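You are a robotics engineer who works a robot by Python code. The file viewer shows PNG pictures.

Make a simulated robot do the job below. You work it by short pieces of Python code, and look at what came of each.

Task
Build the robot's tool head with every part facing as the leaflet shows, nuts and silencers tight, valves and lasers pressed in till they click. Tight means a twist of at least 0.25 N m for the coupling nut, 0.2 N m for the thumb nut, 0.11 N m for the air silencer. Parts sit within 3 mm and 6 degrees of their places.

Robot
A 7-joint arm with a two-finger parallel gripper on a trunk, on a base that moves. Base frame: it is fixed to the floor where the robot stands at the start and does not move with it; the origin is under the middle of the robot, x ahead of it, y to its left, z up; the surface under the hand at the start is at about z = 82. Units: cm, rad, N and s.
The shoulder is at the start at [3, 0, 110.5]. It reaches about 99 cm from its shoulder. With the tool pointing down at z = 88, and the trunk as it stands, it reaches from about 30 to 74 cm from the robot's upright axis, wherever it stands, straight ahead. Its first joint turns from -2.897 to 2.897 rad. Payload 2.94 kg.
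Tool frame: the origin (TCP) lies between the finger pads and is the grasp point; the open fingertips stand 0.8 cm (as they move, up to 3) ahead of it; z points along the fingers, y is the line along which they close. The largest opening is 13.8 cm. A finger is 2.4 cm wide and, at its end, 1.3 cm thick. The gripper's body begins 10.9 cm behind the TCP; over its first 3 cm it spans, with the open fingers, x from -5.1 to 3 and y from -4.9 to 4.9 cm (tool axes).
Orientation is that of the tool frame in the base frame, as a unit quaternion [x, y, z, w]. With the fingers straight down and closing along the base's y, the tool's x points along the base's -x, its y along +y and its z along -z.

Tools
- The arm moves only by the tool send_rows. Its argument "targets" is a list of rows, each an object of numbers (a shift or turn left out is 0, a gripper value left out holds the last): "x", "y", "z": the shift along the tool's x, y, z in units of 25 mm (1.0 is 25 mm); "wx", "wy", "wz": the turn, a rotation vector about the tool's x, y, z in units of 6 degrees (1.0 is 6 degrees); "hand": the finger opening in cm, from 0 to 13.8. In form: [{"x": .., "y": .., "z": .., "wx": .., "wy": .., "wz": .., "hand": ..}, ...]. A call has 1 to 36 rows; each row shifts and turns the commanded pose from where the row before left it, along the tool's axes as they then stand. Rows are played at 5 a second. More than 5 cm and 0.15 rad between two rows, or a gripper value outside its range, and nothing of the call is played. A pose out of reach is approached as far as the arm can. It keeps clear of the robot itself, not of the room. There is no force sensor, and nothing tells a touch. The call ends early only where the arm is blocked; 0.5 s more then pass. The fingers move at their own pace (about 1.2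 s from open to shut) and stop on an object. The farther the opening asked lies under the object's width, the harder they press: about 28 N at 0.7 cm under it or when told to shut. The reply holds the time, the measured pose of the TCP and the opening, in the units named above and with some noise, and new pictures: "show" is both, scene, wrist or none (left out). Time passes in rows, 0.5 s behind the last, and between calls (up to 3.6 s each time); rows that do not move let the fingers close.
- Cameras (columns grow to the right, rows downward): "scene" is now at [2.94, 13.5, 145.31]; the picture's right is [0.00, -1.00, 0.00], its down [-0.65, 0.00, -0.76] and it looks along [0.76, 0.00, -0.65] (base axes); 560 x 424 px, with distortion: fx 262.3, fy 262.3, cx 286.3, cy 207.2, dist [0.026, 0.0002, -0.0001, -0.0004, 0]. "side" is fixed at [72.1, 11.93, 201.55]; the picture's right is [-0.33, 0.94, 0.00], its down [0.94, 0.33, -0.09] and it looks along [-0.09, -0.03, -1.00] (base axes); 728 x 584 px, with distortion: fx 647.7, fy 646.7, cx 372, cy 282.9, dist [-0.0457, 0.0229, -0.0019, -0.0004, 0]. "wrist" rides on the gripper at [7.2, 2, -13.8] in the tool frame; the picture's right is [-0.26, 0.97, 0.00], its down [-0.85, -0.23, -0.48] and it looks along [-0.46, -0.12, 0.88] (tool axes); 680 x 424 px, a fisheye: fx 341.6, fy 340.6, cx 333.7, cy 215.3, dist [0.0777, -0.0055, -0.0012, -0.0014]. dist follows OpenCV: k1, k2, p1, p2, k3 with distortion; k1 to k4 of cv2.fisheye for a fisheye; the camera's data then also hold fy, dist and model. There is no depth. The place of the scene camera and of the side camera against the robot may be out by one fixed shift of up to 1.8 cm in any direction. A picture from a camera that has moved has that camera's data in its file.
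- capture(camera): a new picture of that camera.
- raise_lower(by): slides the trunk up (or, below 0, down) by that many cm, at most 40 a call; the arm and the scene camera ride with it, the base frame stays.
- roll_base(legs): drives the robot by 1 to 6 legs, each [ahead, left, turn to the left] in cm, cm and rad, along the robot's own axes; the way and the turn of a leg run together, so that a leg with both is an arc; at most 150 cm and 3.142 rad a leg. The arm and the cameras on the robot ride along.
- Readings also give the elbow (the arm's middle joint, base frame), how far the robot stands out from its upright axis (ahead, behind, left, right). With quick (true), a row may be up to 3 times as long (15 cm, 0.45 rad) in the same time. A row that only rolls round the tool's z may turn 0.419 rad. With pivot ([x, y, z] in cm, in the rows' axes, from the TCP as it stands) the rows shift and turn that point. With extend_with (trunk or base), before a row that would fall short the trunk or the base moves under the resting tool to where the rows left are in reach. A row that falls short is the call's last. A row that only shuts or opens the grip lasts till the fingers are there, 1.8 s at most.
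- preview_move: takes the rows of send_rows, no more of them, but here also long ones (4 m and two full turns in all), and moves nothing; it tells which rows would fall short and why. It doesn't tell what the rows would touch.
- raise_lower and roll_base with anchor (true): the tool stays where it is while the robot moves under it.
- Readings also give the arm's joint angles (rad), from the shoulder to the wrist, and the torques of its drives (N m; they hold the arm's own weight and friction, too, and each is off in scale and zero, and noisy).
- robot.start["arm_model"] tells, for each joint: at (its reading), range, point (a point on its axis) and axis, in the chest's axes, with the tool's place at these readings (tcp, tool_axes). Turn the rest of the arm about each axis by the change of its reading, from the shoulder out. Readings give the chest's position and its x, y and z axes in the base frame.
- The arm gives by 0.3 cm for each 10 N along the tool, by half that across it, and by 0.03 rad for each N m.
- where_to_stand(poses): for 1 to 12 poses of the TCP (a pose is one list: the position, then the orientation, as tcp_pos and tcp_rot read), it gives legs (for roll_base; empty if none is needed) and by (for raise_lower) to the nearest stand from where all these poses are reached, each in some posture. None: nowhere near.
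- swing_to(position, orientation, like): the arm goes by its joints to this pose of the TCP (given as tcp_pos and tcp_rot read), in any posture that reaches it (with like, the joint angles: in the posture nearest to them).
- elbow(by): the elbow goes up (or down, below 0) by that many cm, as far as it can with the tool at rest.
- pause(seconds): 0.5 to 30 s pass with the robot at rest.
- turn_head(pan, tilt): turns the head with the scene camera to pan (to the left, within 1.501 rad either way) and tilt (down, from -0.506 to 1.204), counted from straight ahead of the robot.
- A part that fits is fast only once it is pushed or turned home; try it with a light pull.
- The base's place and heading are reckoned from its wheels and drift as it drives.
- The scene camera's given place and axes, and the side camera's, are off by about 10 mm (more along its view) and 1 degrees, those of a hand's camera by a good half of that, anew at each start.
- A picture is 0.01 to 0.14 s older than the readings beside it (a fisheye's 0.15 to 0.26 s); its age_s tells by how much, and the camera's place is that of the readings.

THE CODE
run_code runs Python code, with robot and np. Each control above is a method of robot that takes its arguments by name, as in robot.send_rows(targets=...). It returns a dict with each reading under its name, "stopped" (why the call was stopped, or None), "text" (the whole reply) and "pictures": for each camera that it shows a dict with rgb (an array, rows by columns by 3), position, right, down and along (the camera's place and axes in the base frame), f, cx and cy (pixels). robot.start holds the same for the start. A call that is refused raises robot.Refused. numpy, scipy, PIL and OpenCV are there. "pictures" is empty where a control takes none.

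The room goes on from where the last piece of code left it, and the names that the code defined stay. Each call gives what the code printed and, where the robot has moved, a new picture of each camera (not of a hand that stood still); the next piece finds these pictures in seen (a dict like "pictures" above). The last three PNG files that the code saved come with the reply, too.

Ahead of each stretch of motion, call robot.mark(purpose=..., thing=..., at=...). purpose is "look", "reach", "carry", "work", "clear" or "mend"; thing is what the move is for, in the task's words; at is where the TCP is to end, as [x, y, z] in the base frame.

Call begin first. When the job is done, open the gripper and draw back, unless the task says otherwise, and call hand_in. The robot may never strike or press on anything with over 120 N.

Request:
begin()

```text
The code runs in /workdir/runs/start0.
time_s: 0.0
tcp_pos: [34.38, 24.21, 116.61]
tcp_rot: [0.0, 1.0, 0.0, 0.001]
width: 13.8
joint angles: [-0.604, 0.031, 0.056, 1.709, -0.002, 1.401, 0.66]
joint torques: [0.61, -10.67, -0.28, -8.07, 0.11, -0.22, -0.07]
elbow: [6.32, 2.62, 146.13]
trunk travel left (down, up): [-32.5, 12.9]
robot x, y, heading: [0.25, -0.36, 0.003]
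stands out: [39.4, 28.3, 33.5, 28.3]
chest position: [0.13, 0.09, 110.53]
chest axes: [[1.0, 0.0, 0.0], [0.0, 1.0, 0.0], [0.0, 0.0, 1.0]]
head pan, tilt: [0.0, 0.714]
at 0 s; pictures: scene, wrist, side
```

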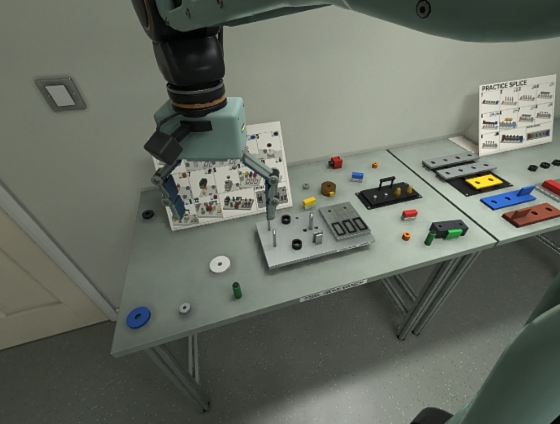

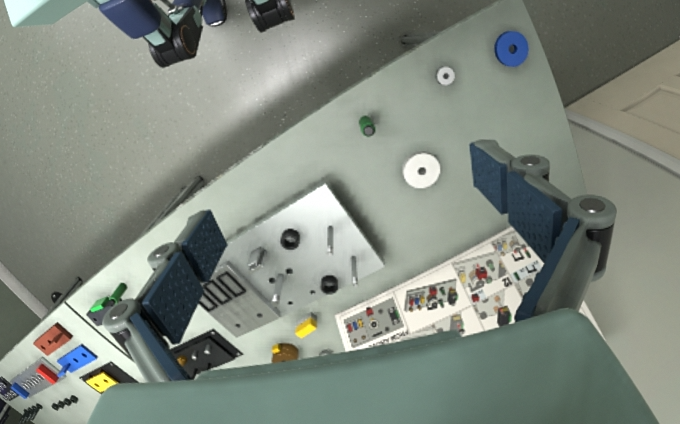

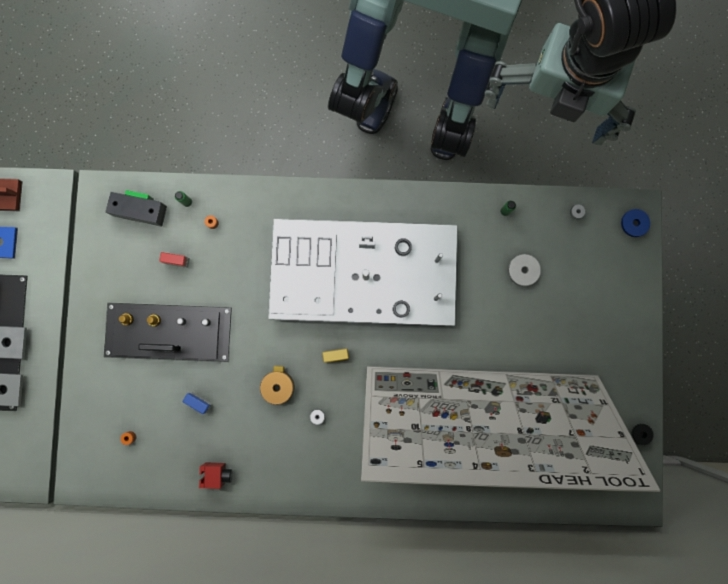

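```python
from PIL import Image
import cv2, os
print(os.getcwd())
print(robot.start.keys())
for k,v in robot.start.items():
    if k not in('pictures','text'): print(k,v)
for k,p in robot.start['pictures'].items():
    print(k,{a:(b if a!='rgb' else b.shape) for a,b in p.items()})
def crop(img,box,s,name):
    im=Image.fromarray(img).crop(box)
    im=im.resize((int(im.width*s),int(im.height*s)),Image.LANCZOS); im.save(name)
P0=robot.start['pictures']
crop(P0['side']['rgb'],(340,340,680,510),4,'a.png')
crop(P0['scene']['rgb'],(110,100,500,340),3.5,'b.png')
crop(P0['side']['rgb'],(80,160,480,510),3,'c.png')
```

```text
/workdir/runs/start0
dict_keys(['stopped', 'text', 'time_s', 'tcp_pos', 'tcp_rot', 'width', 'joint angles', 'joint torques', 'elbow', 'trunk travel left (down, up)', 'robot x, y, heading', 'stands out', 'chest position', 'chest axes', 'head pan, tilt', 'pictures', 'arm_model'])
stopped None
time_s 0.0
tcp_pos [34.38, 24.21, 116.61]
tcp_rot [0.0, 1.0, 0.0, 0.001]
width 13.8
joint angles [-0.604, 0.031, 0.056, 1.709, -0.002, 1.401, 0.66]
joint torques [0.61, -10.67, -0.28, -8.07, 0.11, -0.22, -0.07]
elbow [6.32, 2.62, 146.13]
trunk travel left (down, up) [-32.5, 12.9]
robot x, y, heading [0.25, -0.36, 0.003]
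stands out [39.4, 28.3, 33.5, 28.3]
chest position [0.13, 0.09, 110.53]
chest axes [[1.0, 0.0, 0.0], [0.0, 1.0, 0.0], [0.0, 0.0, 1.0]]
head pan, tilt [0.0, 0.714]
arm_model {'at': [-0.60406, 0.03107, 0.05533, 1.70903, -0.00175, 1.40167, 0.65956], 'range': [[-2.86234, 2.86234], [-1.46608, 2.05949], [-2.56563, 2.56563], [0.03491, 2.56563], [-2.86234, 2.86234], [-2.00713, 2.00713], [-3.00197, 3.00197]], 'point': [[3.0, 0.0, -14.0], [3.0, 0.0, 0.0], [3.28, 0.19, 10.79], [6.62, 2.73, 35.88], [15.81, 9.84, 37.36], [34.35, 24.22, 33.35], [34.34, 24.21, 26.35]], 'axis': [[0.0, 0.0, -1.0], [-0.5679, 0.8231, 0.0], [0.0255, 0.0176, 0.9995], [-0.6125, 0.7905, 0.0017], [0.779, 0.604, -0.1684], [-0.6127, 0.7903, 0.0], [-0.0001, -0.0001, -1.0]], 'slides': [False, False, False, False, False, False, False], 'tcp': [34.34, 24.21, 6.15], 'tool_axes': [[-1.0, 0.0, 0.0001], [0.0, 1.0, -0.0001], [-0.0001, -0.0001, -1.0]]}
scene {'position': array([  2.94,  13.5 , 145.31]), 'right': array([ 0., -1.,  0.]), 'down': array([-0.6542,  0.    , -0.7563]), 'along': array([ 0.7563,  0.    , -0.6542]), 'f': 262.3, 'cx': 286.3, 'cy': 207.2, 'fy': 262.3, 'dist': array([ 0.026 ,  0.0002, -0.0001, -0.0004,  0.    ]), 'model': 'radial', 'age_s': 0.102, 'rgb': (424, 560, 3)}
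wrist {'position': array([ 27.08,  26.22, 130.44]), 'right': array([ 2.620e-01,  9.651e-01, -3.000e-04]), 'down': array([ 0.8486, -0.2302,  0.4764]), 'along': array([ 0.4597, -0.1251, -0.8792]), 'f': 341.6, 'cx': 333.7, 'cy': 215.3, 'fy': 340.6, 'dist': array([ 0.0777, -0.0055, -0.0012, -0.0014]), 'model': 'fisheye', 'age_s': 0.261, 'rgb': (424, 680, 3)}
side {'position': array([ 72.1 ,  11.93, 201.55]), 'right': array([-0.3312,  0.9436,  0.    ]), 'down': array([ 0.9394,  0.3298, -0.0939]), 'along': array([-0.0886, -0.0311, -0.9956]), 'f': 647.7, 'cx': 372.0, 'cy': 282.9, 'fy': 646.7, 'dist': array([-0.0457,  0.0229, -0.0019, -0.0004,  0.    ]), 'model': 'radial', 'age_s': 0.099, 'rgb': (584, 728, 3)}
at 0 s; pictures: a.png, b.png, c.png
```

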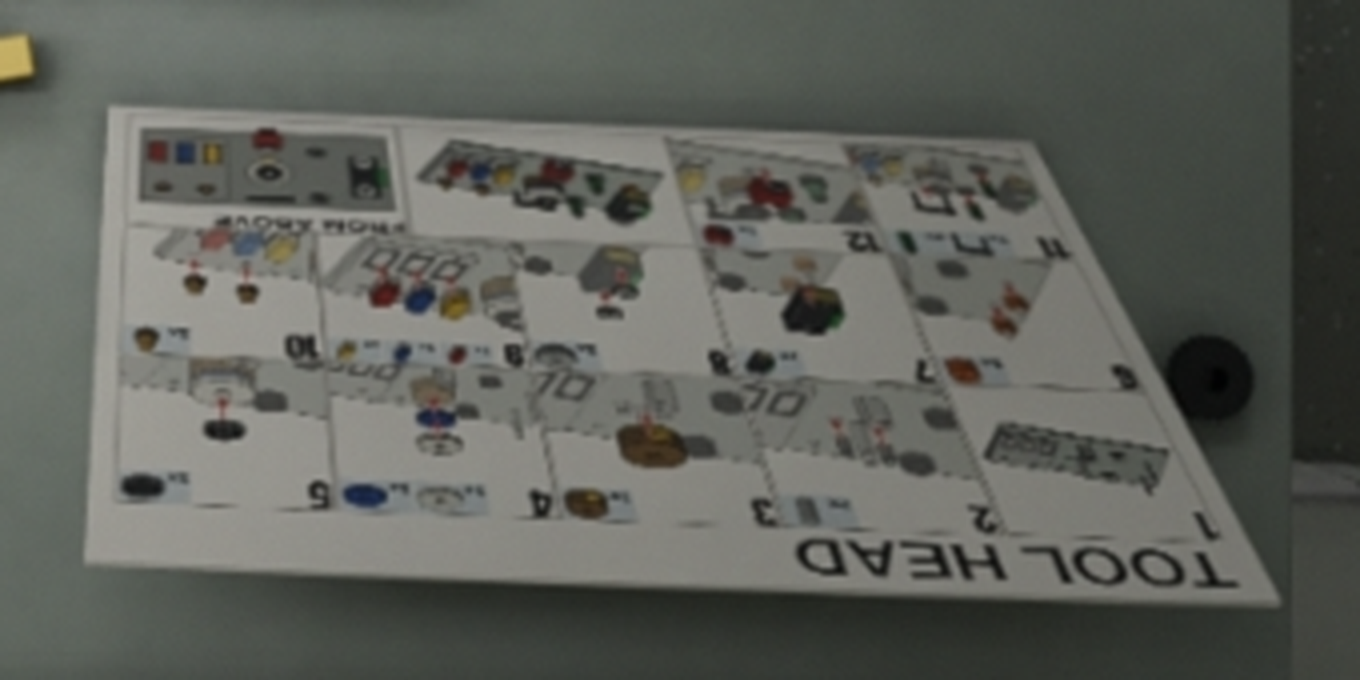

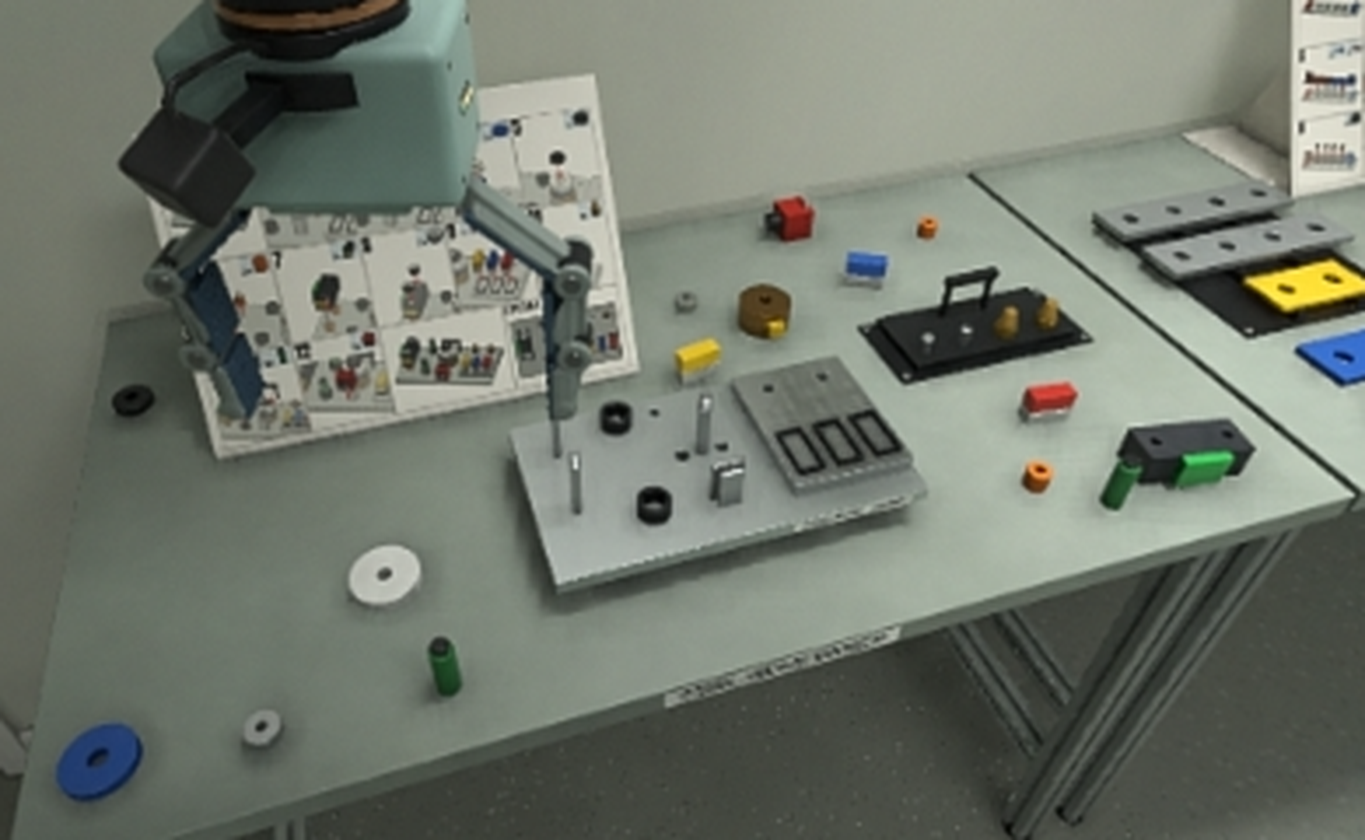

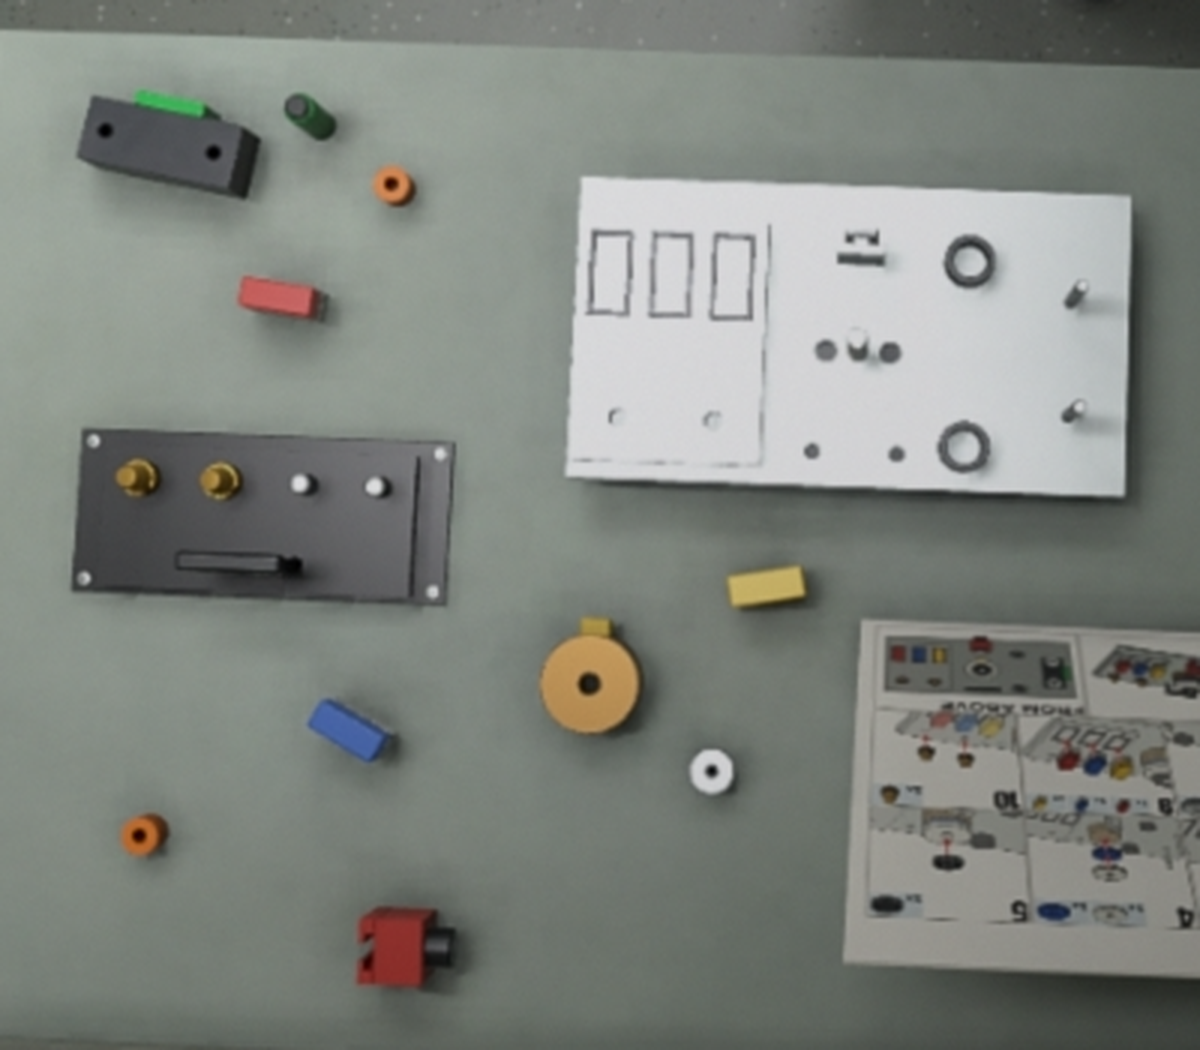

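```python
lib = r'''
import numpy as np, cv2
from PIL import Image, ImageDraw
from scipy.spatial.transform import Rotation as Rot
def Rcam(p): return np.stack([p['right'],p['down'],p['along']],1).astype(float)
def Kcam(p): return np.array([[p['f'],0,p['cx']],[0,p.get('fy',p['f']),p['cy']],[0,0,1.]])
def projc(p,Xc):
    Xc=np.atleast_2d(Xc).astype(float); d=np.array(p['dist'],float)
    if p['model']=='fisheye':
        r=np.hypot(Xc[:,0],Xc[:,1]); th=np.arctan2(r,Xc[:,2])
        thd=th*(1+d[0]*th**2+d[1]*th**4+d[2]*th**6+d[3]*th**8)
        s=thd/np.maximum(r,1e-12); x=Xc[:,0]*s; y=Xc[:,1]*s
    else:
        a=Xc[:,0]/Xc[:,2]; b=Xc[:,1]/Xc[:,2]; r2=a*a+b*b
        k=1+d[0]*r2+d[1]*r2**2+d[4]*r2**3
        x=a*k+2*d[2]*a*b+d[3]*(r2+2*a*a); y=b*k+d[2]*(r2+2*b*b)+2*d[3]*a*b
    return np.stack([p['f']*x+p['cx'],p['fy']*y+p['cy']],1)
def proj(p,X):
    X=np.atleast_2d(X).astype(float)
    return projc(p,(X-p['position'])@Rcam(p))
def rayc(p,uv):
    uv=np.atleast_2d(uv).astype(float); d=np.array(p['dist'],float)
    if p['model']=='fisheye':
        x=(uv[:,0]-p['cx'])/p['f']; y=(uv[:,1]-p['cy'])/p['fy']; thd=np.hypot(x,y); th=thd.copy()
        for i in range(20):
            f=th*(1+d[0]*th**2+d[1]*th**4+d[2]*th**6+d[3]*th**8)-thd
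            th-=f/(1+3*d[0]*th**2+5*d[1]*th**4+7*d[2]*th**6+9*d[3]*th**8)
        s=np.sin(th)/np.maximum(thd,1e-12)
        return np.stack([x*s,y*s,np.cos(th)],1)
    n=cv2.undistortPoints(uv.reshape(-1,1,2),Kcam(p),d).reshape(-1,2)
    v=np.c_[n,np.ones(len(n))]; return v/np.linalg.norm(v,axis=1)[:,None]
def ray(p,uv): return rayc(p,uv)@Rcam(p).T
def onz(p,uv,z):
    r=ray(p,uv); t=(np.asarray(z)-p['position'][2])/r[:,2]
    o=p['position']+r*t[:,None]
    return o[0] if len(o)==1 else o
def tri(obs):
    A=np.zeros((3,3)); b=np.zeros(3)
    for p,uv in obs:
        r=ray(p,uv)[0]; M=np.eye(3)-np.outer(r,r); A+=M; b+=M@p['position']
    X=np.linalg.solve(A,b)
    return X,[np.round(proj(p,X)[0]-np.array(uv),1) for p,uv in obs]
def crop(img,box,s,name=None,grid=0):
    if isinstance(img,dict): img=img['rgb']
    im=Image.fromarray(np.clip(img,0,255).astype(np.uint8)).crop(box)
    im=im.resize((int(im.width*s),int(im.height*s)),Image.BICUBIC)
    if grid:
        d=ImageDraw.Draw(im)
        for u in range(-(-box[0]//grid)*grid,box[2],grid):
            x=(u+.5-box[0])*s; d.line([(x,0),(x,8)],fill=(255,0,0)); d.text((x+2,8),str(u),fill=(255,0,0))
            for v in range(-(-box[1]//grid)*grid,box[3],grid):
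                y=(v+.5-box[1])*s; d.ellipse([x-1,y-1,x+1,y+1],fill=(255,0,0))
        for v in range(-(-box[1]//grid)*grid,box[3],grid):
            y=(v+.5-box[1])*s; d.line([(0,y),(8,y)],fill=(255,0,0)); d.text((10,y-5),str(v),fill=(255,0,0))
    if name: im.save(name)
    return im
def warp_plane(p,O,ex,ey,w,h,ppc,img=None):
    # picture of the plane O+ex*u+ey*v, u in 0..w, v in 0..h
    W=int(w*ppc);H=int(h*ppc)
    u,v=np.meshgrid((np.arange(W)+.5)/ppc,(np.arange(H)+.5)/ppc)
    X=np.asarray(O)+u.reshape(-1,1)*np.asarray(ex)+v.reshape(-1,1)*np.asarray(ey)
    uv=proj(p,X).astype(np.float32)
    return cv2.remap(p['rgb'] if img is None else img,uv[:,0].reshape(H,W),uv[:,1].reshape(H,W),cv2.INTER_CUBIC)
'''
open('lib.py','w').write(lib); exec(lib)
def cap(cam,n=1):
    ps=[]
    for i in range(n):
        r=robot.capture(camera=cam); ps.append(r['pictures'][cam])
    p=dict(ps[-1]); p['rgb']=np.clip(np.mean([q['rgb'].astype(float) for q in ps],0)+.5,0,255).astype(np.uint8)
    for k in('position','right','down','along'): p[k]=np.mean([q[k] for q in ps],0)
    p['r']=r
    return p
S0=cap('side',6); C0=cap('scene',6); W0=cap('wrist',4)
print(S0['r']['text'])
pts={'blue disc':((636,223),(138.5,317.5),(511.5,48)),'white disc':((525,270),(220,264),(421.5,171)),'gray nut':((578,212),(185,307.5),(445.5,75.5)),'brown':((276.5,388),(328.5,186),None),'black':((643,434),(148,214),None),'orange1':((210.5,221.5),(406.5,234.5),None),'orange2':((126.5,438.5),(375,164.5),None)}
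for k,(a,b,c) in pts.items():
    print(k,tri([(S0,a),(C0,b)]), tri([(S0,a),(C0,b),(W0,c)]) if c else '', onz(S0,a,82.5))
crop(W0,(320,200,620,380),4.5,'a.png')
crop(C0,(140,110,300,240),7,'b.png')
```

```text
taken
blue disc (array([34.58252964, 50.67013288, 81.97879196]), [array([-4.1,  0.1]), array([-3.4,  0.3])]) (array([33.94979012, 50.8097971 , 81.82895972]), [array([-2.7, -2.6]), array([-4.9,  3.1]), array([-0.2,  7.9])]) [34.46734712 51.22821656 82.5       ]
white disc (array([50.00924513, 33.46819497, 82.76812046]), [array([-3.6, -0.6]), array([-2.4, -0. ])]) (array([49.56998482, 33.88421542, 81.99131878]), [array([-1.7, -1.6]), array([-3.7,  2.8]), array([-2. ,  7.3])]) [49.84863082 34.19436477 82.5       ]
gray nut (array([36.48301642, 39.46325397, 83.12015084]), [array([-3.4, -0.2]), array([-2.7,  0.1])]) (array([35.88815644, 39.70544375, 82.8531503 ]), [array([-1.7, -2.5]), array([-4.1,  3. ]), array([-1.1,  8.1])]) [36.12508816 40.23190542 82.5       ]
brown (array([85.10773554, -2.17430654, 85.06862445]), [array([-3.2, -1.6]), array([-1.7,  0. ])])  [85.46875773 -1.82616884 82.5       ]
black (array([71.5942392 , 63.0218639 , 82.87720272]), [array([-5.1, -0.4]), array([-2.9, -0.2])])  [71.34929818 64.10955493 82.5       ]
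orange1 (array([ 60.60909212, -24.13270616,  83.95026253]), [array([-2.3, -1.7]), array([-1.8,  0. ])])  [ 60.62471846 -24.06386092  82.5       ]
orange2 (array([102.82829447, -24.83749299,  83.68620892]), [array([-3.3, -1.9]), array([-1.6,  0.1])])  [103.25369178 -24.51015843  82.5       ]
at 0 s; pictures: a.png, b.png
```

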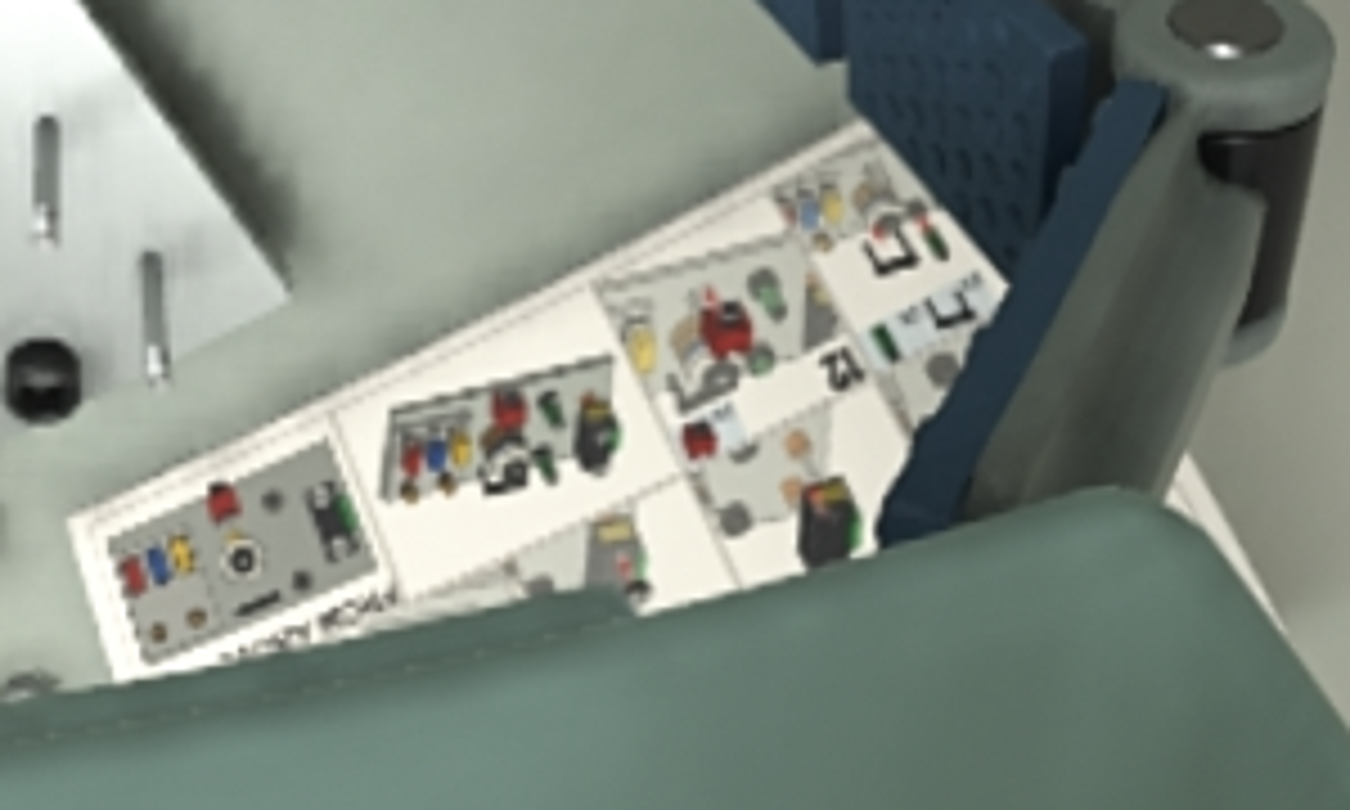

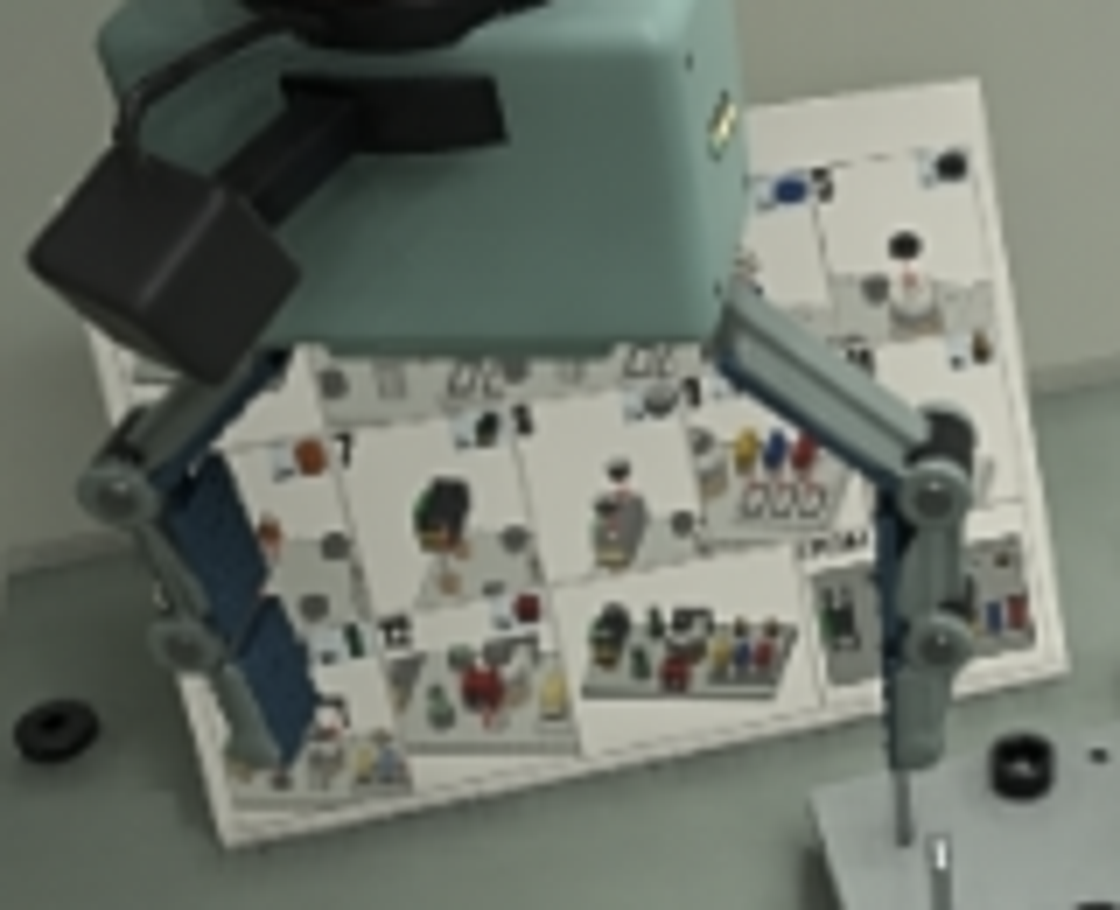

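```python
pts={'leaf BR':((366.8,365.8),(292.3,205)),'leaf BL':((597.5,375),(171.7,230.7)),'leaf TR':((361,480),(279.3,121)),
'plate near-left':((456.5,225),(269,266)),'plate far-left':((454.5,325),(255.5,223.5)),'plate near right':((273.5,219),(374.5,240)),
'bench near-left':((662,189),(110,354)),'bench near-right':((74,170),(497,242)),'bench far-left':((662,526),(140.5,191))}
for k,(a,b) in pts.items():
    print(k,tri([(S0,a),(C0,b)]))
crop(S0,(260,205,470,335),6,'a.png',10)
crop(C0,(245,190,385,280),9,'b.png',10)
crop(S0,(90,180,250,375),6,'c.png',10)
```

```text
leaf BR (array([76.15723002, 11.83123458, 83.0568461 ]), [array([-2.7, -1.1]), array([-1.4, -0. ])])
leaf BL (array([64.02786686, 52.26518041, 82.21405706]), [array([-4. , -0.3]), array([-2.3, -0.1])])
leaf TR (array([ 90.70327464,  16.36266949, 108.58677695]), [array([-3.1, -1.1]), array([-1.3, -0.1])])
plate near-left (array([46.84435796, 18.74603155, 86.04084627]), [array([-2.7, -0.8]), array([-1.9, -0. ])])
plate far-left (array([64.07340181, 24.14496489, 85.44857575]), [array([-3.3, -0.9]), array([-1.9, -0.1])])
plate near right (array([ 56.62384831, -12.78301297,  85.75602795]), [array([-1.8, -1.1]), array([-1.3,  0. ])])
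bench near-left (array([26.52954488, 53.63348093, 81.49823222]), [array([-4.2,  0.4]), array([-4. ,  0.6])])
bench near-right (array([ 59.70795605, -52.99533227,  81.57348494]), [array([-1.4, -1.3]), array([-1.4,  0. ])])
bench far-left (array([86.20582178, 71.92817636, 81.87612505]), [array([-4.5, -0.4]), array([-2.2, -0.3])])
at 0 s; pictures: a.png, b.png, c.png
```

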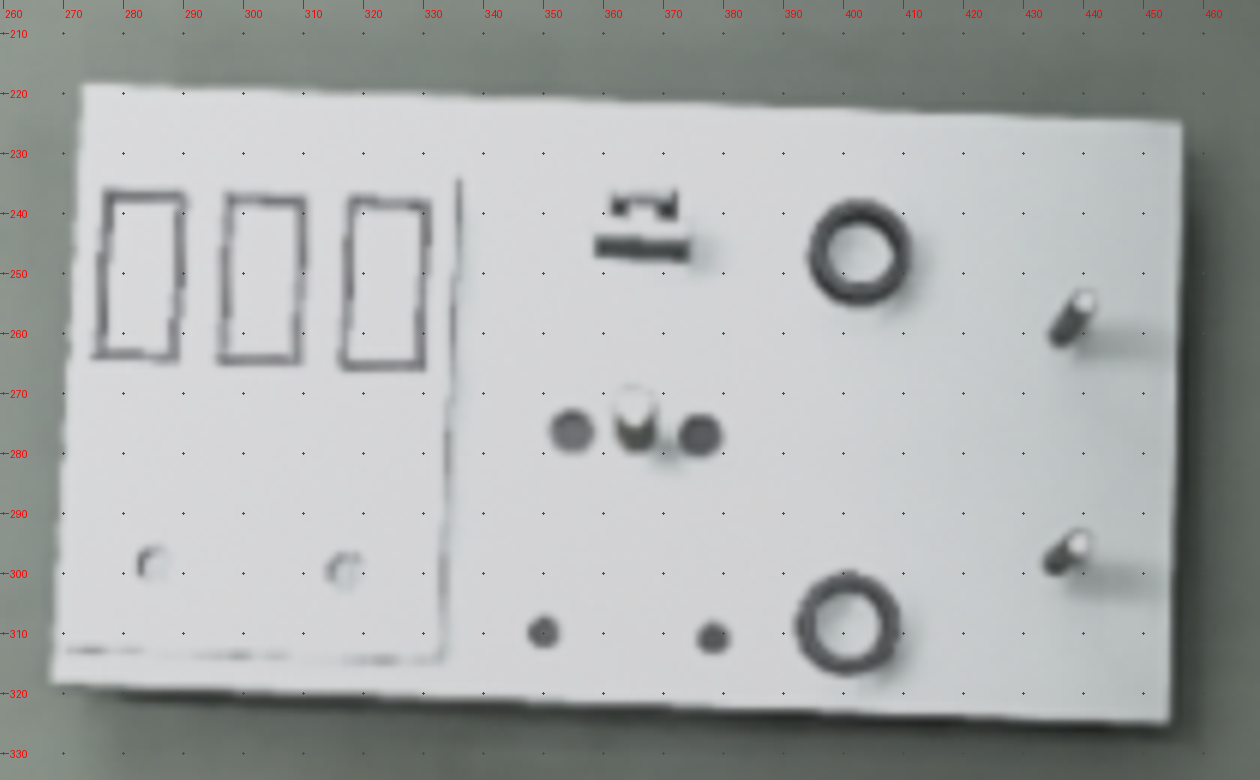

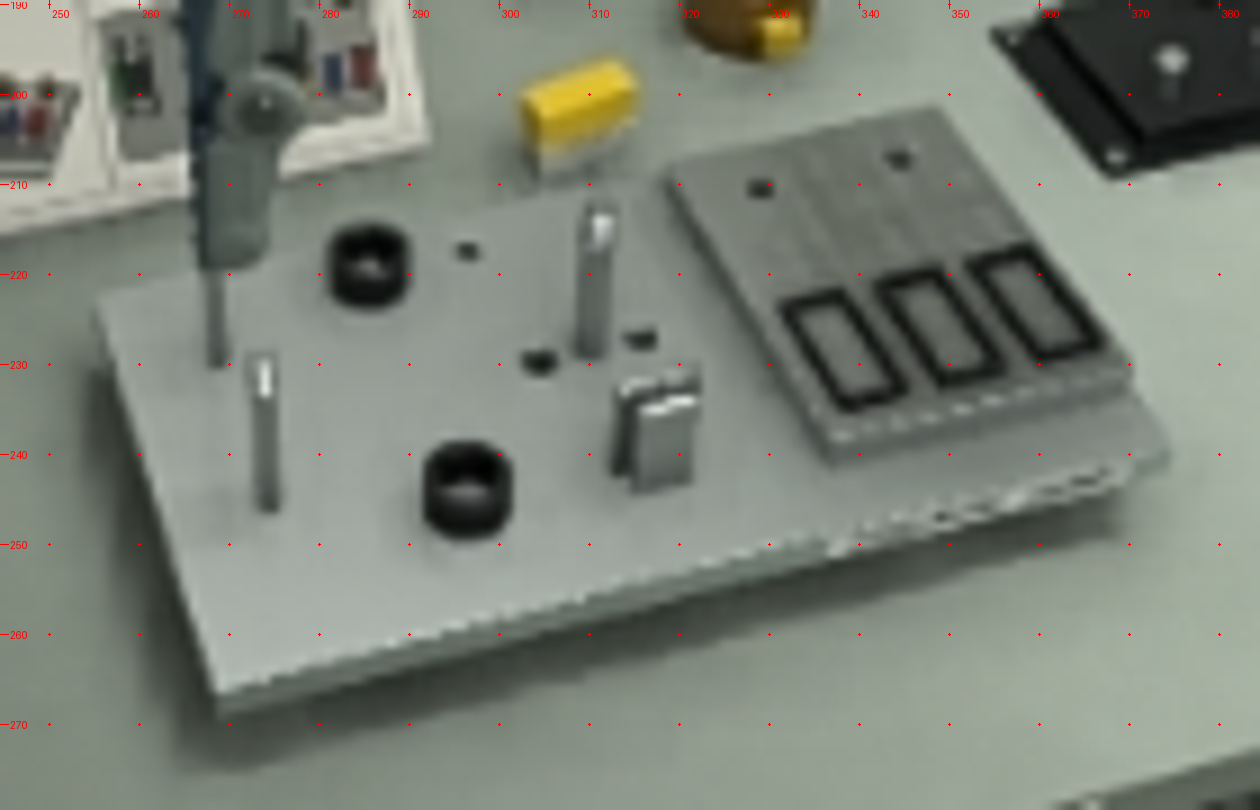

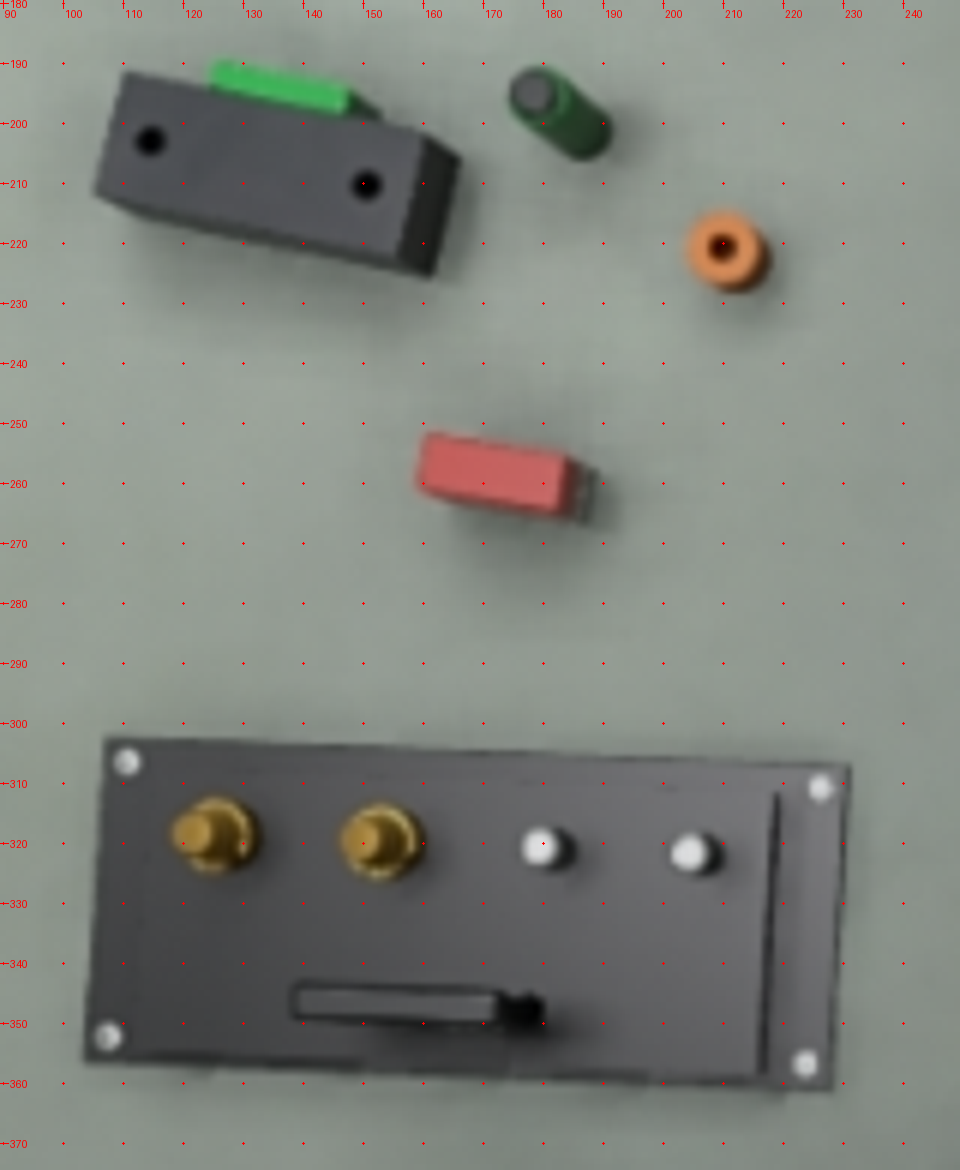

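```python
lib2=r'''
AM=robot.start['arm_model']
A_at=np.array(AM['at']);A_p=np.array(AM['point']);A_ax=np.array(AM['axis']);A_rng=np.array(AM['range'])
A_ax=A_ax/np.linalg.norm(A_ax,axis=1)[:,None]
def fk(q):
    R=np.eye(3);t=np.zeros(3);pts=[];axs=[]
    for i in range(7):
        pts.append(R@A_p[i]+t);axs.append(R@A_ax[i])
        Ri=Rot.from_rotvec(A_ax[i]*(q[i]-A_at[i])).as_matrix()
        t=R@(A_p[i]-Ri@A_p[i])+t;R=R@Ri
    return R@np.array(AM['tcp'])+t,R@np.array(AM['tool_axes']).T,np.array(pts),np.array(axs)
def Rz(a): return Rot.from_euler('z',a,degrees=True).as_matrix()
RD=np.diag([-1.,1,-1])
def down(yaw,tilt=0,roll=0):
    # yaw: heading of the tool's -x (deg); tilt: fingers lean toward that heading
    return Rz(yaw)@Rot.from_euler('y',-tilt,degrees=True).as_matrix()@Rot.from_euler('x',roll,degrees=True).as_matrix()@RD
def quat(R): return list(map(float,Rot.from_matrix(R).as_quat()))
def pose(p,R): return list(map(float,p))+quat(R)
'''
exec(lib2); open('lib2.py','w').write(lib2)
print(fk(np.zeros(7))[0],fk(np.zeros(7))[2].round(1))
for name,p,R in [('red',(103,-10,84),down(17)),('red20',(103,-10,84),down(17,20)),('red30',(103,-10,84),down(17,30)),('or2',(102.8,-24.8,83),down(17)),('black',(71.6,63,83),down(17)),('brown',(85,-2,84),down(17)),('dowel',(77,-21,86),down(17))]:
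    try:
        r=robot.where_to_stand(poses=[pose(p,R)]); print(name,r['text'])
    except Exception as e: print(name,e)
print(onz(S0,[(212,476),(197,403),(317,417),(335,356),(174,259),(204,321),(179,320),(152,319),(125,318),(160,347),(133,207),(186,201),(506,210)],84).round(1))
crop(S0,(300,0,700,200),3,'a.png')
crop(W0,(0,0,400,130),3,'b.png')
```

```text
[3.01421053e+00 1.73267380e-03 9.82106441e+01] [[  3.    0.  -14. ]
 [  3.    0.    0. ]
 [  3.   -0.   10.8]
 [  6.4   0.   36. ]
 [  3.   -0.   47.2]
 [  3.    0.   71. ]
 [  3.    0.   78. ]]
red legs: [[45.0, -15.0, 0.0]]
by: -30.0
red20 legs: [[37.5, -22.5, 0.0]]
by: -20.0
red30 legs: [[30.0, -15.0, 0.0]]
by: 0.0
or2 legs: [[45.0, -15.0, 0.0]]
by: -30.0
black legs: [[15.0, 82.5, 0.0]]
by: 0.0
brown legs: [[30.0, -15.0, 0.0]]
by: 0.0
dowel legs: [[22.5, 0.0, 0.0]]
by: 0.0
[[103.9  -7.2  84. ]
 [ 92.6 -14.3  84. ]
 [ 87.7   7.   84. ]
 [ 76.4   6.4  84. ]
 [ 69.5 -27.5  84. ]
 [ 78.3 -18.3  84. ]
 [ 79.7 -22.6  84. ]
 [ 81.2 -27.4  84. ]
 [ 82.7 -32.1  84. ]
 [ 85.5 -24.2  84. ]
 [ 63.  -38.2  84. ]
 [ 58.7 -29.3  84. ]
 [ 40.7  27.1  84. ]]
at 0 s; pictures: scene, wrist, side, a.png, b.png
```

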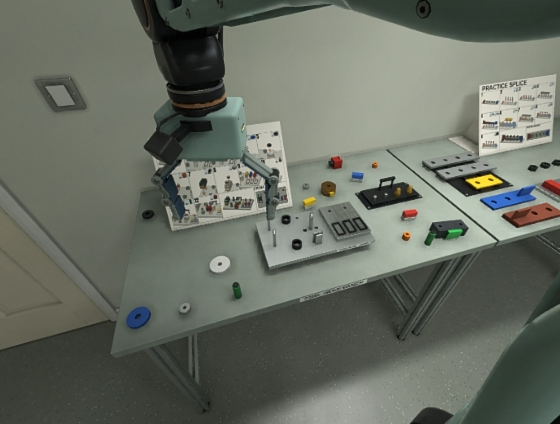

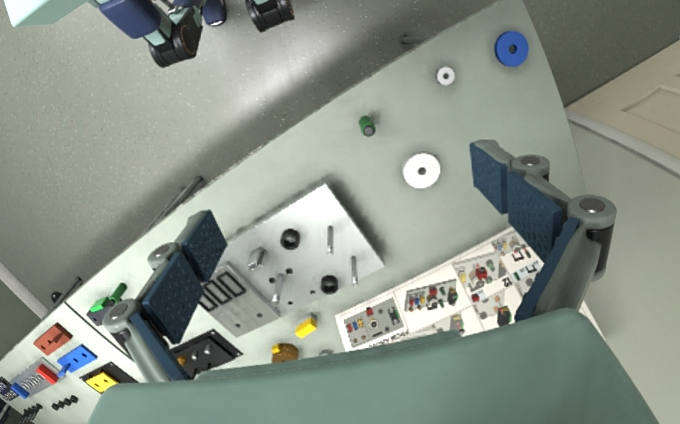

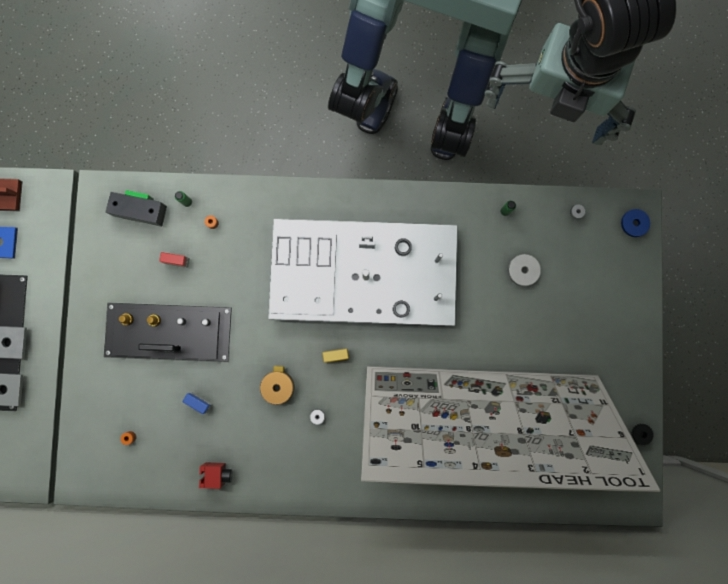

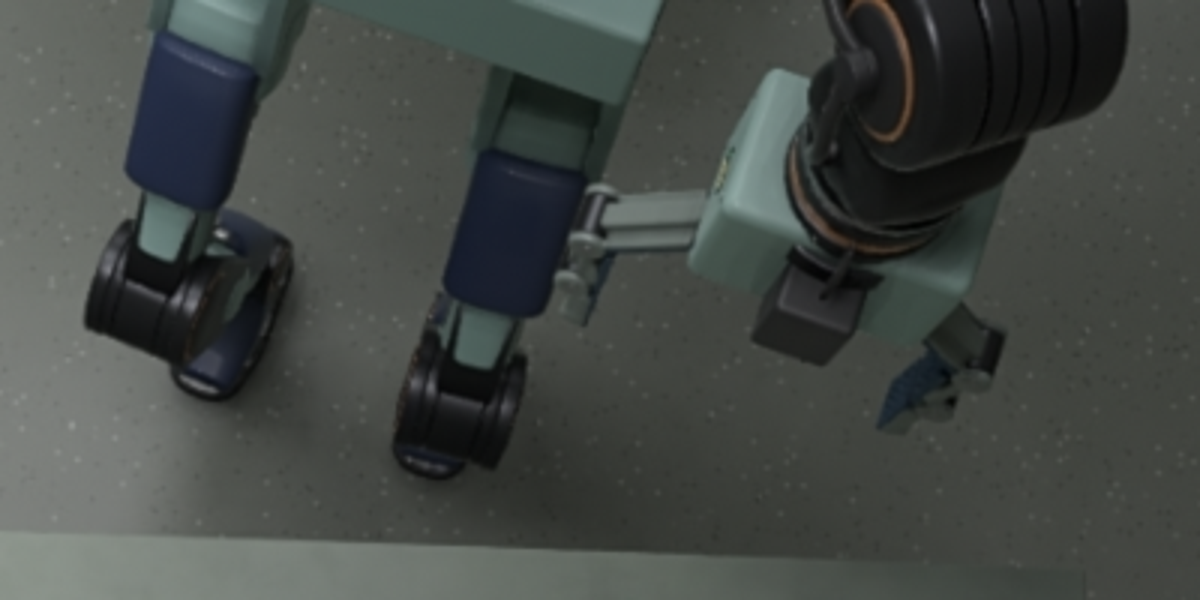

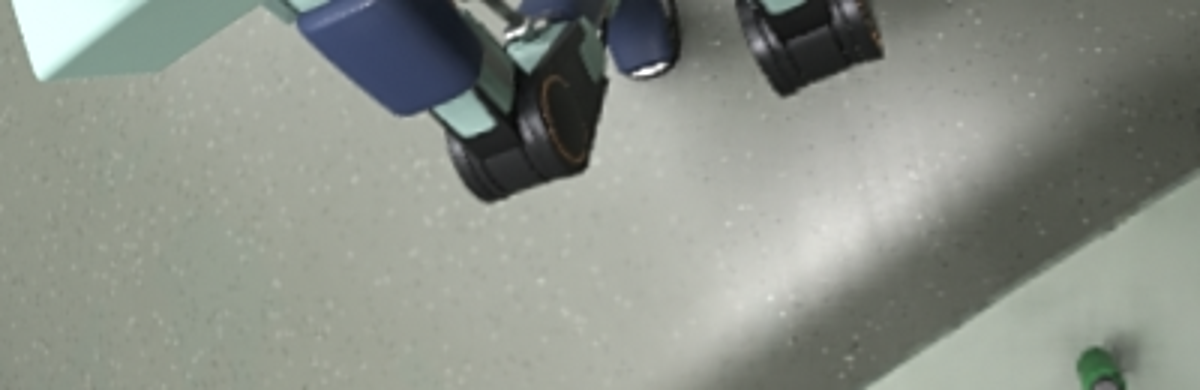

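```python
r=robot.capture(camera='wrist'); print({k:v for k,v in r.items() if k!='pictures'})
pp=[robot.capture(camera='wrist')['pictures']['wrist'] for i in range(6)]
for p in pp: print(p['position'],p['right'],p['along'],p['age_s'])
print(np.std([p['rgb'].astype(float) for p in pp],0).mean())
crop(S0,(320,0,540,170),6,'a.png',10)
crop(W0,(0,0,320,90),4.5,'b.png',10)
crop(C0,(100,250,520,424),3,'c.png',20)
```

```text
{'stopped': None, 'text': 'taken', 'taken': ''}
[ 27.08  26.22 130.44] [ 2.620e-01  9.651e-01 -3.000e-04] [ 0.4597 -0.1251 -0.8792] 0.261
[ 27.08  26.22 130.44] [ 2.620e-01  9.651e-01 -3.000e-04] [ 0.4597 -0.1251 -0.8792] 0.261
[ 27.08  26.22 130.44] [ 2.620e-01  9.651e-01 -3.000e-04] [ 0.4597 -0.1251 -0.8792] 0.261
[ 27.08  26.22 130.44] [ 2.620e-01  9.651e-01 -3.000e-04] [ 0.4597 -0.1251 -0.8792] 0.261
[ 27.08  26.22 130.44] [ 2.620e-01  9.651e-01 -3.000e-04] [ 0.4597 -0.1251 -0.8792] 0.261
[ 27.08  26.22 130.44] [ 2.620e-01  9.651e-01 -3.000e-04] [ 0.4597 -0.1251 -0.8792] 0.261
3.9113591392826614
at 0 s; pictures: a.png, b.png, c.png
```

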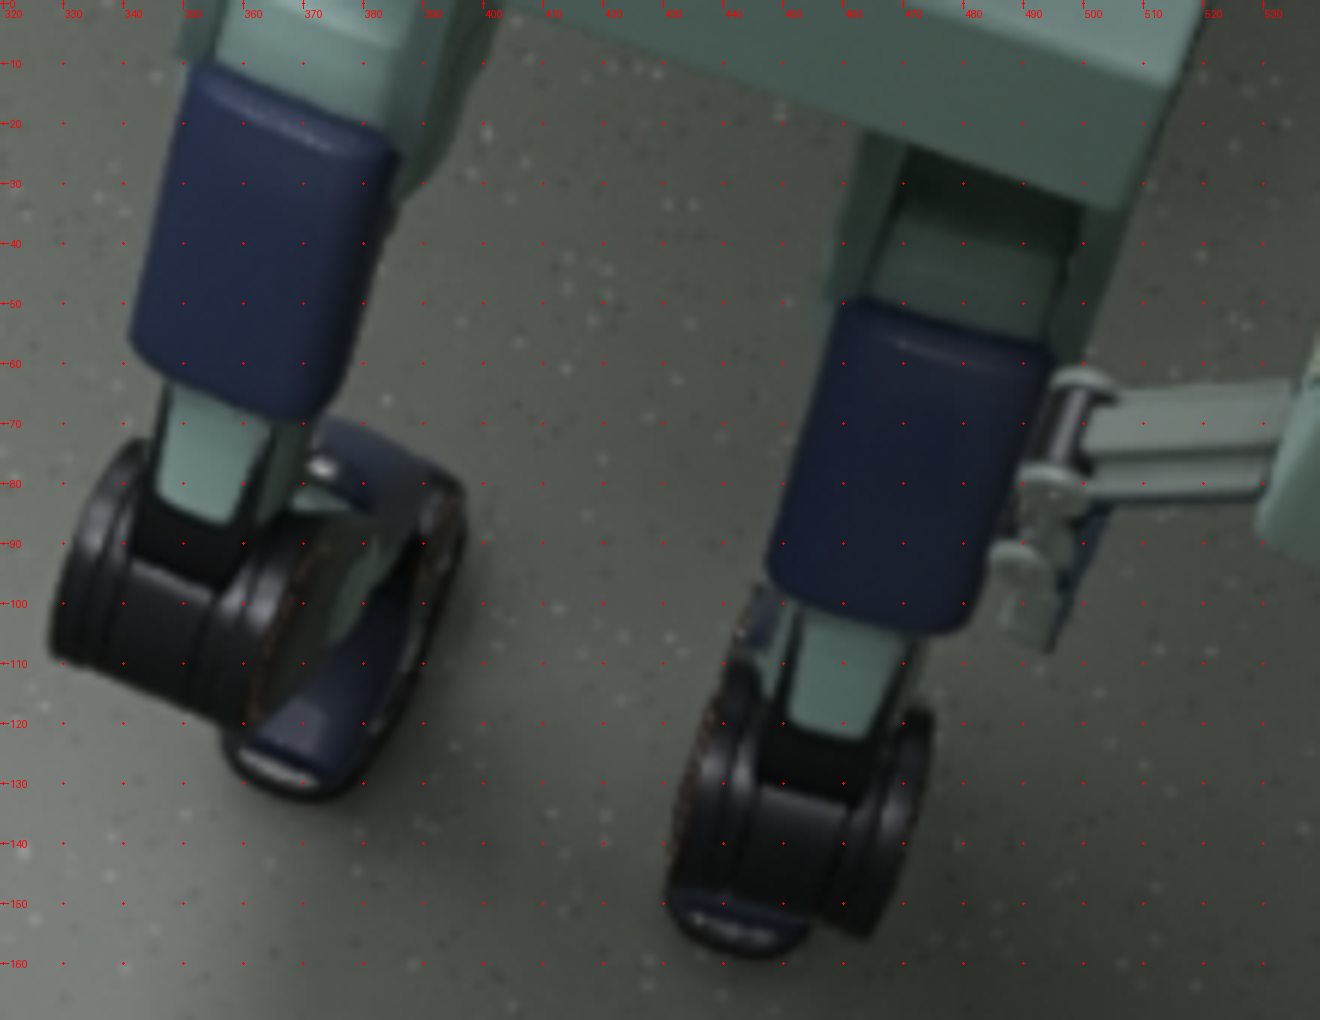

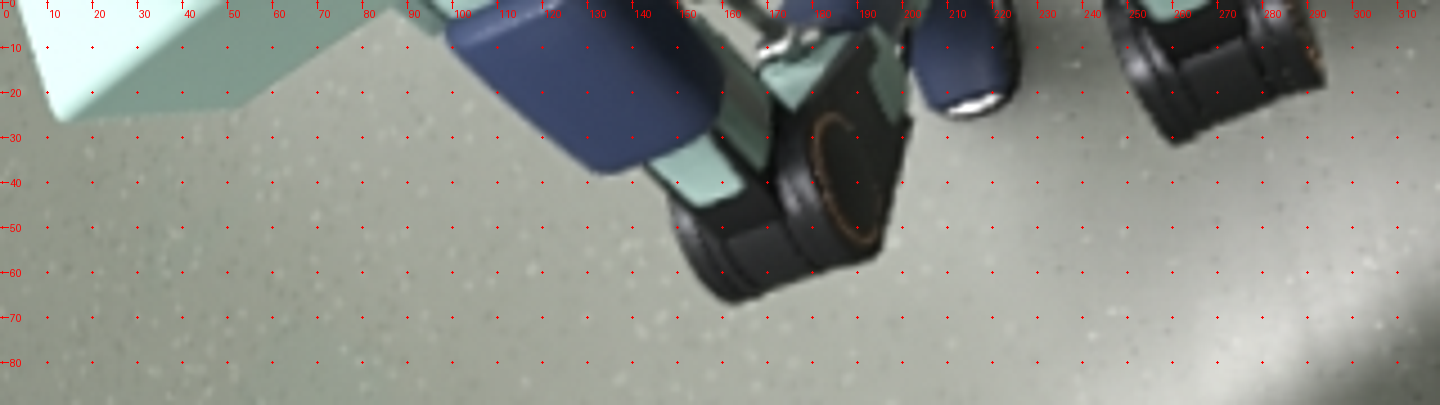

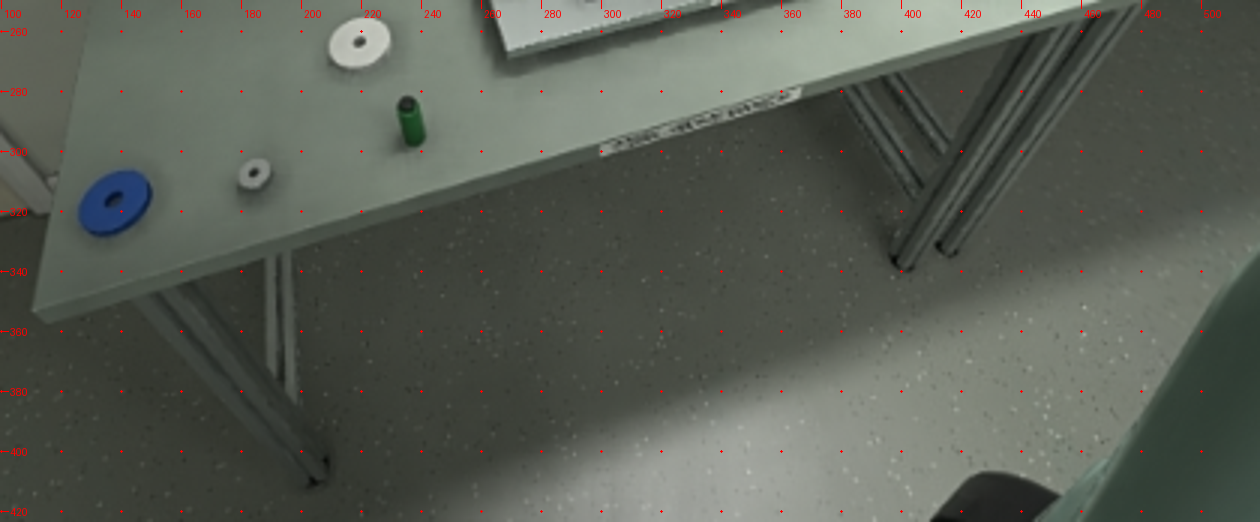

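```python
for k,(a,b) in {'Lknee':((447,152),(277,24)),'Rknee':((343,115),(178,61)),'padtop':((367,18),(112,3)),'padbot':((357,66),(145,33))}.items():
    print(k,tri([(S0,a),(W0,b)]))
print('chest corner',onz(S0,(515,13),96),onz(W0,(13,26),96),onz(S0,(515,13),90),onz(W0,(13,26),90))
BA=17.3
def B(p): 
    p=np.atleast_2d(p); o=p@Rz(BA); return o[0] if len(o)==1 else o
def UB(u,v,z): return Rz(BA)@np.array([u,v,z],float)
print('legs',B(onz(C0,[(205,410),(400,338),(415,333)],0)))
for u,v in [(20,8),(24,8),(24,0),(26,-20)]: print(u,v,UB(u,v,0))
```

```text
Lknee (array([18.26269335, 13.67397164, 36.32143782]), [array([-0.6, -0.7]), array([0.9, 0.2])])
Rknee (array([ 18.50357703, -14.94393674,  38.1538911 ]), [array([-0.2, -0.4]), array([0.4, 0.1])])
padtop (array([  4.0463471 , -13.15872454,  63.64931587]), [array([-0.1,  0.2]), array([-0.1, -0.3])])
padbot (array([ 10.98395682, -13.36064753,  53.59829553]), [array([-0.3, -0.9]), array([0.8, 0.4])])
chest corner [10.60832144 16.3862324  96.        ] [10.66085181 -8.46422635 96.        ] [ 7.112821   16.63954736 90.        ] [  7.80037303 -14.50677449  90.        ]
legs [[ 46.78600656  37.25791699   0.        ]
 [ 47.31565159 -64.15665358   0.        ]
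 [ 47.22377602 -73.48644558   0.        ]]
20 8 [16.716217   13.58558388  0.        ]
24 8 [20.5352602  14.77508337  0.        ]
24 0 [22.91425919  7.13699698  0.        ]
26 -20 [ 30.77127827 -11.36346926   0.        ]
at 0 s; pictures: none, as the robot has not moved
```

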